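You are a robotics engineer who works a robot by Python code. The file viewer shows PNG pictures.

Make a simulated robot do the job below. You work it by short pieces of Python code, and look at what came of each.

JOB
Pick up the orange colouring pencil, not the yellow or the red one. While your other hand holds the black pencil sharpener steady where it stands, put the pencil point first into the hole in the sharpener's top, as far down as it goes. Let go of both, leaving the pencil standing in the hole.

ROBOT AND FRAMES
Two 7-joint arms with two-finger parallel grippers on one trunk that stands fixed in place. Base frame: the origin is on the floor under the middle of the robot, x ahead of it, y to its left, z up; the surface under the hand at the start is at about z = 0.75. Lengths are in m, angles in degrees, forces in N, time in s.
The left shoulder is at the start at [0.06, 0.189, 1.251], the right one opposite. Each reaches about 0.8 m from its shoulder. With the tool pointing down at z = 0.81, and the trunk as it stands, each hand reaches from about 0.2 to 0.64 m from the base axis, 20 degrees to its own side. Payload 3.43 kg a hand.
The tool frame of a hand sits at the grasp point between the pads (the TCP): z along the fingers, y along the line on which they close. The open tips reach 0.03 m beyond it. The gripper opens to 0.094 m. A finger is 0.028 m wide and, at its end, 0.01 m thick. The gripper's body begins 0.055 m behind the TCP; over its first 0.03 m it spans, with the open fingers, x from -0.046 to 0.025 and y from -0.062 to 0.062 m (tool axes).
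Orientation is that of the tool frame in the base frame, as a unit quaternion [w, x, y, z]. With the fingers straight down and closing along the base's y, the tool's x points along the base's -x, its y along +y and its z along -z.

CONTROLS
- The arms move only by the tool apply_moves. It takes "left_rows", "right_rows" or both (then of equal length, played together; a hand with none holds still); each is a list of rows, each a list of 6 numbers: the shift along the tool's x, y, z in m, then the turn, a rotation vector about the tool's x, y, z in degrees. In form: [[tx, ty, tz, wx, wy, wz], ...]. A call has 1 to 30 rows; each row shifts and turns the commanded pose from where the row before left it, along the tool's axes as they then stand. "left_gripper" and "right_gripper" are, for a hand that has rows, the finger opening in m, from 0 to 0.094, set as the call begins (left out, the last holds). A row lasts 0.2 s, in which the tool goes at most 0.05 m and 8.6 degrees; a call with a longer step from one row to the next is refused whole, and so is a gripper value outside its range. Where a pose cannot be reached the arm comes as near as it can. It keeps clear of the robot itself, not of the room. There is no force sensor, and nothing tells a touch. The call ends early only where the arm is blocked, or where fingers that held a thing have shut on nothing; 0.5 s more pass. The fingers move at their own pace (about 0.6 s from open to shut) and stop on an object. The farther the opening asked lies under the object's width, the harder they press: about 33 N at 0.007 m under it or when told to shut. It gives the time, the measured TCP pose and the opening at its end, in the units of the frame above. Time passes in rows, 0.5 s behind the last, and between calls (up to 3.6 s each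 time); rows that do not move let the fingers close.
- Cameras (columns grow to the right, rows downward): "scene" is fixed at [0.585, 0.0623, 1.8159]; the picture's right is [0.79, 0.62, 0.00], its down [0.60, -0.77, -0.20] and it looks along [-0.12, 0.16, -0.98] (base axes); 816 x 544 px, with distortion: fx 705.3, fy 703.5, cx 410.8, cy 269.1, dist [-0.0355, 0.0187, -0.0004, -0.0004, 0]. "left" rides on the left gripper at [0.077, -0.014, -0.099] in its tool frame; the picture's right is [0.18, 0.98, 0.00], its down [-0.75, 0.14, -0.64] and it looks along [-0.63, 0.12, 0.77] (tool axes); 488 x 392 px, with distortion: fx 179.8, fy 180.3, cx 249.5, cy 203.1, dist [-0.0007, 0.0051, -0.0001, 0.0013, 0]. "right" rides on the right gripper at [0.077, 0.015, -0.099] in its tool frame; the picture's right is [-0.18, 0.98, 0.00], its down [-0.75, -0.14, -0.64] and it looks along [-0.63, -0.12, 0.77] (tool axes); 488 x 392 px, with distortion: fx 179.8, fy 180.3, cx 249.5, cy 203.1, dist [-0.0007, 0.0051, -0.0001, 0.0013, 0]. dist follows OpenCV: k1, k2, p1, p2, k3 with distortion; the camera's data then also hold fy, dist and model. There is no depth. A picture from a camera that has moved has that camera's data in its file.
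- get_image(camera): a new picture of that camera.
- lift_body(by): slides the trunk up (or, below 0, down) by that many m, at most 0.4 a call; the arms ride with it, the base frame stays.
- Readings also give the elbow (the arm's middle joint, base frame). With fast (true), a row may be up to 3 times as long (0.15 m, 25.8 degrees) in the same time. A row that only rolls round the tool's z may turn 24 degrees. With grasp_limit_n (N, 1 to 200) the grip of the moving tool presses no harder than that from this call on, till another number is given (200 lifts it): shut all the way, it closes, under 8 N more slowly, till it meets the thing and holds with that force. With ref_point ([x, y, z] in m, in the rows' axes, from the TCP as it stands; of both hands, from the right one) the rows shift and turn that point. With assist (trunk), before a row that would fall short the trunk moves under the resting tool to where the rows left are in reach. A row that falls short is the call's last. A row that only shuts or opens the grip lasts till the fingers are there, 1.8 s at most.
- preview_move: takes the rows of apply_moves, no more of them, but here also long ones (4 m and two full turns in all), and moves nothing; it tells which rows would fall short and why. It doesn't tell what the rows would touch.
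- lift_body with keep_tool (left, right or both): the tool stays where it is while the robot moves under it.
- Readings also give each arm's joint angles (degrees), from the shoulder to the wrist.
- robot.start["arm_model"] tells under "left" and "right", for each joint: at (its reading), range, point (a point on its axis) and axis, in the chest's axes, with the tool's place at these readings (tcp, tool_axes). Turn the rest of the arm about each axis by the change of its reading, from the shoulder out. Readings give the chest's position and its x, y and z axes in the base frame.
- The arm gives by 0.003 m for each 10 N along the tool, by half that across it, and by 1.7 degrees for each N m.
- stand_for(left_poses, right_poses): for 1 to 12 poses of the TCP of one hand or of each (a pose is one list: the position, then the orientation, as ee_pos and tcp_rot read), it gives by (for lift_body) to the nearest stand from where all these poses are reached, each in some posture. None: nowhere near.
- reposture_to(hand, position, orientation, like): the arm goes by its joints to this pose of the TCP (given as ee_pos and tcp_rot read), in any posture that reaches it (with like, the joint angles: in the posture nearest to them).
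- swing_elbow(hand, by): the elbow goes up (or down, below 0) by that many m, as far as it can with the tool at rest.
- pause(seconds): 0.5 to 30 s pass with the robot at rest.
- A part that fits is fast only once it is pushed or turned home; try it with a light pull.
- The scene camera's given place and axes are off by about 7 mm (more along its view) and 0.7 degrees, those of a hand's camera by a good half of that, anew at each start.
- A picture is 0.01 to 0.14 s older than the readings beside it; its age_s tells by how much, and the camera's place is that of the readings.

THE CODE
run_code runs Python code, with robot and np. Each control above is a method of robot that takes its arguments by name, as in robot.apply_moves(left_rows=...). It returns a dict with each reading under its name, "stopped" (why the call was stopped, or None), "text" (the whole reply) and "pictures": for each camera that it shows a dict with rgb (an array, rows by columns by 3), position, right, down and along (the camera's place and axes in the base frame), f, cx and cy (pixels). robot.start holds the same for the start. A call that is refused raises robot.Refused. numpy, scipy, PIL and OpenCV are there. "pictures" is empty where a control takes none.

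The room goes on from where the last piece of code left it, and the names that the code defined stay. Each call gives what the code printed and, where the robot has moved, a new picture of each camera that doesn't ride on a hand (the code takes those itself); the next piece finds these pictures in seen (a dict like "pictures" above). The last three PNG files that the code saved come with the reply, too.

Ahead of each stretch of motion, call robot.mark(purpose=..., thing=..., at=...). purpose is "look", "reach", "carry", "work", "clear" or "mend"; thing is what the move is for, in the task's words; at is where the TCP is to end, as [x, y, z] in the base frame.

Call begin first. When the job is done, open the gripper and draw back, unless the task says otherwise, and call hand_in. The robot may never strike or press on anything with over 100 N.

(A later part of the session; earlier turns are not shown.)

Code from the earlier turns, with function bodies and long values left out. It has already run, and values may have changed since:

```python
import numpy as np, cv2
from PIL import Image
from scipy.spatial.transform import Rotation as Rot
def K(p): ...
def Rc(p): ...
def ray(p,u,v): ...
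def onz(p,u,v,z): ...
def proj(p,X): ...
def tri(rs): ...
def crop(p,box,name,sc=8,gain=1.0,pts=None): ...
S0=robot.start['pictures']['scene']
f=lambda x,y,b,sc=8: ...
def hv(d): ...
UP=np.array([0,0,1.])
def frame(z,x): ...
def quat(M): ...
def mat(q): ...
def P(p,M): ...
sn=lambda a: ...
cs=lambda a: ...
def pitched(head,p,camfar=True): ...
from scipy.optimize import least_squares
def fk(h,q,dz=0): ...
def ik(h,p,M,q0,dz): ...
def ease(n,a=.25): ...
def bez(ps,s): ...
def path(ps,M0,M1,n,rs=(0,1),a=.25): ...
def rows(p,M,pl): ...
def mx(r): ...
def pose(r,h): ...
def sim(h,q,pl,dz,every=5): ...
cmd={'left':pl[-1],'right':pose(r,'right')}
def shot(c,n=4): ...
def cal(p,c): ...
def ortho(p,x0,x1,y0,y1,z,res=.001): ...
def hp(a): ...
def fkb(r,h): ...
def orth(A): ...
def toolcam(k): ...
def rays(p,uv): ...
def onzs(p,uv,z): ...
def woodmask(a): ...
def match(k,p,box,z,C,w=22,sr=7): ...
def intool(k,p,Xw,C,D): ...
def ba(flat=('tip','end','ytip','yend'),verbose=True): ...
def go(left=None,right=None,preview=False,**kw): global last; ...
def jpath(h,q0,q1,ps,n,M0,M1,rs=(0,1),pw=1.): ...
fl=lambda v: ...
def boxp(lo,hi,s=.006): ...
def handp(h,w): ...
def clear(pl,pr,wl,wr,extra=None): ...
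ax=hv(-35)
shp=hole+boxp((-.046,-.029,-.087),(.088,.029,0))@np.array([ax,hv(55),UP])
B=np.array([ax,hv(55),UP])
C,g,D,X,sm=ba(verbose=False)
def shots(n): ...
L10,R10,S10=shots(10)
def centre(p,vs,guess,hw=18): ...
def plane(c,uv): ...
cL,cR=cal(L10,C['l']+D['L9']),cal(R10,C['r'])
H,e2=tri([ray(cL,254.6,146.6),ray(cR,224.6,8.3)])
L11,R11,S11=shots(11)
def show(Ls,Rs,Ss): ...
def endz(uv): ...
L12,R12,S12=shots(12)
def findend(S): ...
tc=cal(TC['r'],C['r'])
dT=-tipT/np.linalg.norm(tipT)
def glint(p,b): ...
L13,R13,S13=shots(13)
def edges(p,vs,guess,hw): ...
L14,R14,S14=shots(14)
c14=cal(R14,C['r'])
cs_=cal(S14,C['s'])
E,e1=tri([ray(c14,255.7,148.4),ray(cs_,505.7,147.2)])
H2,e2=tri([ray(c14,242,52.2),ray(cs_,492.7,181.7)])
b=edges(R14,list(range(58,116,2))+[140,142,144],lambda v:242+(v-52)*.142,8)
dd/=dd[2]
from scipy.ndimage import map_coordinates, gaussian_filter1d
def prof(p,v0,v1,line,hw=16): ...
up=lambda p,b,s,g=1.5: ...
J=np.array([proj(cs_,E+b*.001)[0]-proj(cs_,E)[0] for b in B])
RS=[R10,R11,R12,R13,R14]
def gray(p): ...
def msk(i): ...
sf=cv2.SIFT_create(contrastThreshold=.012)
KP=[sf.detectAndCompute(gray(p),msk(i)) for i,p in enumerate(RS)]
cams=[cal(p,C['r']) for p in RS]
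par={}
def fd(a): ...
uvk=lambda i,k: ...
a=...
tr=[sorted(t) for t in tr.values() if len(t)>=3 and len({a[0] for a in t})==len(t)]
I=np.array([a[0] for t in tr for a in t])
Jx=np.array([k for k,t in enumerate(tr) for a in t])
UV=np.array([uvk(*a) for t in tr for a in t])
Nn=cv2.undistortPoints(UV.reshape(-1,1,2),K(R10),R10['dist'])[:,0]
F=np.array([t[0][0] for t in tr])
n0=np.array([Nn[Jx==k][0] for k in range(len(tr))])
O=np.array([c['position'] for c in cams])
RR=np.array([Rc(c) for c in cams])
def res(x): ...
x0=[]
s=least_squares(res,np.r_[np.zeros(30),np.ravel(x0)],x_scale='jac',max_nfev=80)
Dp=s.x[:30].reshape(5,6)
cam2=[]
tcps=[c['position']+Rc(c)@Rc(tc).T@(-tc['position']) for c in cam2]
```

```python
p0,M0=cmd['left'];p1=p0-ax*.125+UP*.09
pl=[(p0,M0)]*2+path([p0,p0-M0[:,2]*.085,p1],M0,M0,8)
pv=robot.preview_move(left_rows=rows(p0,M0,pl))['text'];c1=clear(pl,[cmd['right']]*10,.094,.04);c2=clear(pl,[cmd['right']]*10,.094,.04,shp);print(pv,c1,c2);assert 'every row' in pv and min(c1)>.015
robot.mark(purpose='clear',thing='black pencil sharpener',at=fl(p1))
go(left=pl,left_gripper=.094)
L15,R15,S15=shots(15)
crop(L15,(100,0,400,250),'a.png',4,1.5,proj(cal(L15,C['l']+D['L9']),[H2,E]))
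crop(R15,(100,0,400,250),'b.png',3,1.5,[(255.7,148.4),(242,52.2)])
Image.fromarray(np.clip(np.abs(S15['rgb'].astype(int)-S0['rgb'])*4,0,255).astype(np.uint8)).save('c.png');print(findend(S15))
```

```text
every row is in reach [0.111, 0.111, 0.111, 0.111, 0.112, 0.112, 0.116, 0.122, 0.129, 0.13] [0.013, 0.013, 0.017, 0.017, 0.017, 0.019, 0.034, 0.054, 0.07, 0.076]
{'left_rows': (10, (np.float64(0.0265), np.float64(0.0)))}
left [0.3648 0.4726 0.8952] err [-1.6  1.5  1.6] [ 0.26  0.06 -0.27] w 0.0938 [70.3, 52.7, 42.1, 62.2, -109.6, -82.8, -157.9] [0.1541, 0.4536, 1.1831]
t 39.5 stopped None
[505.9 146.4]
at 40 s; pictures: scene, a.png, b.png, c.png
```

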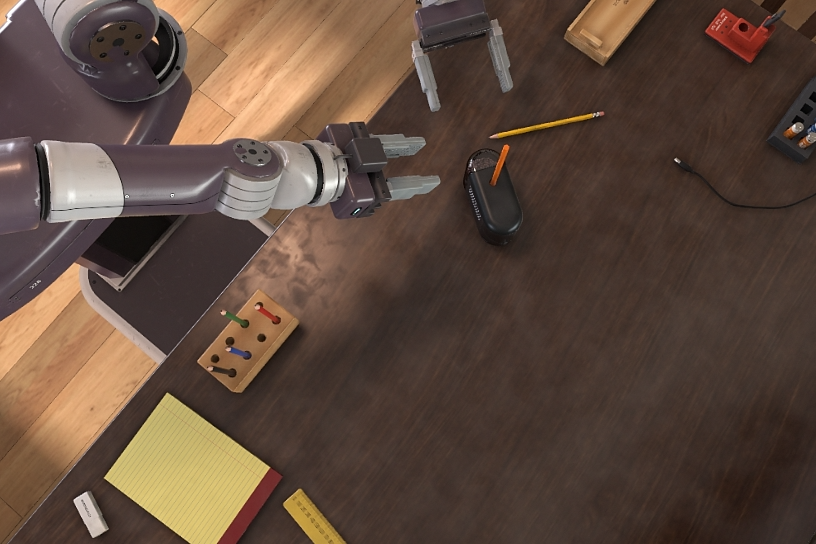

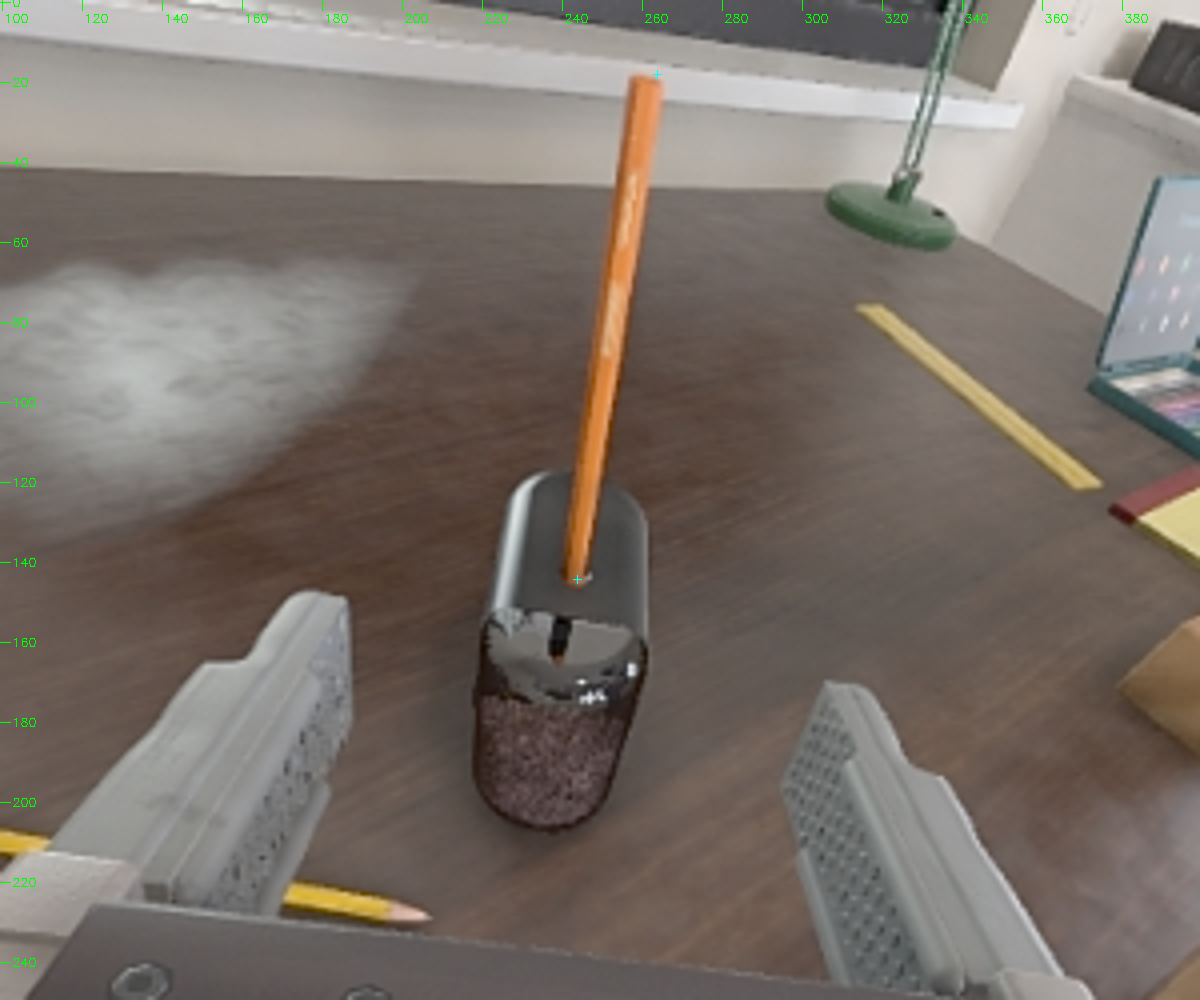

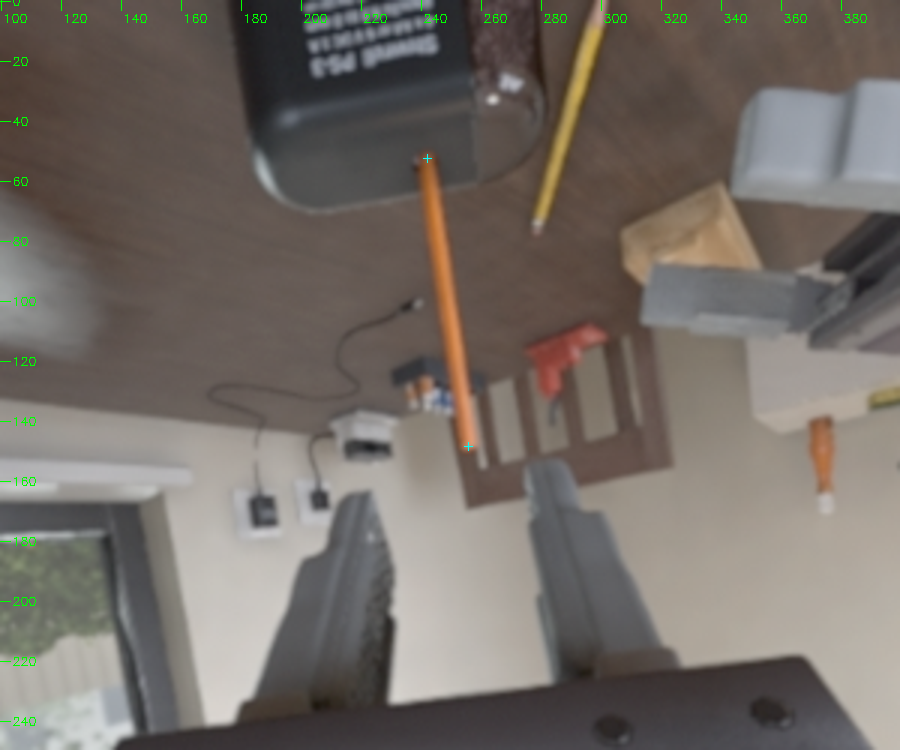

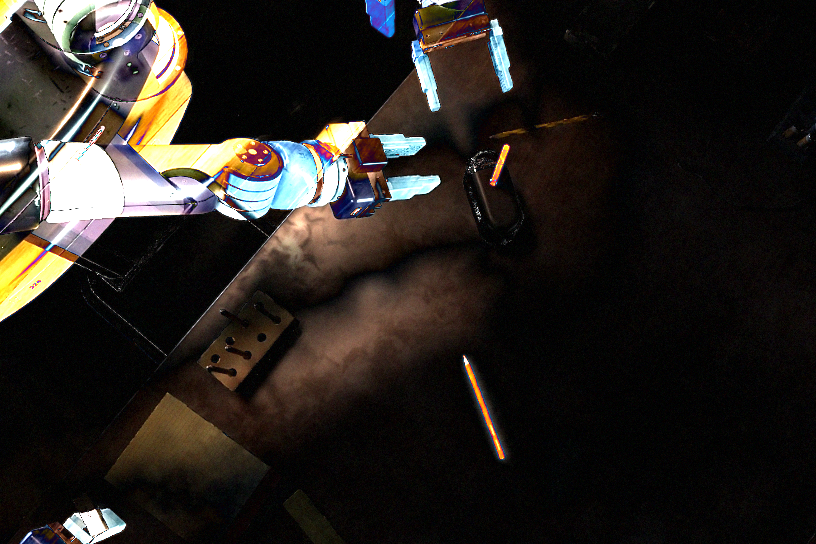

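Request:
hand_in()

```text
Handed in.
```

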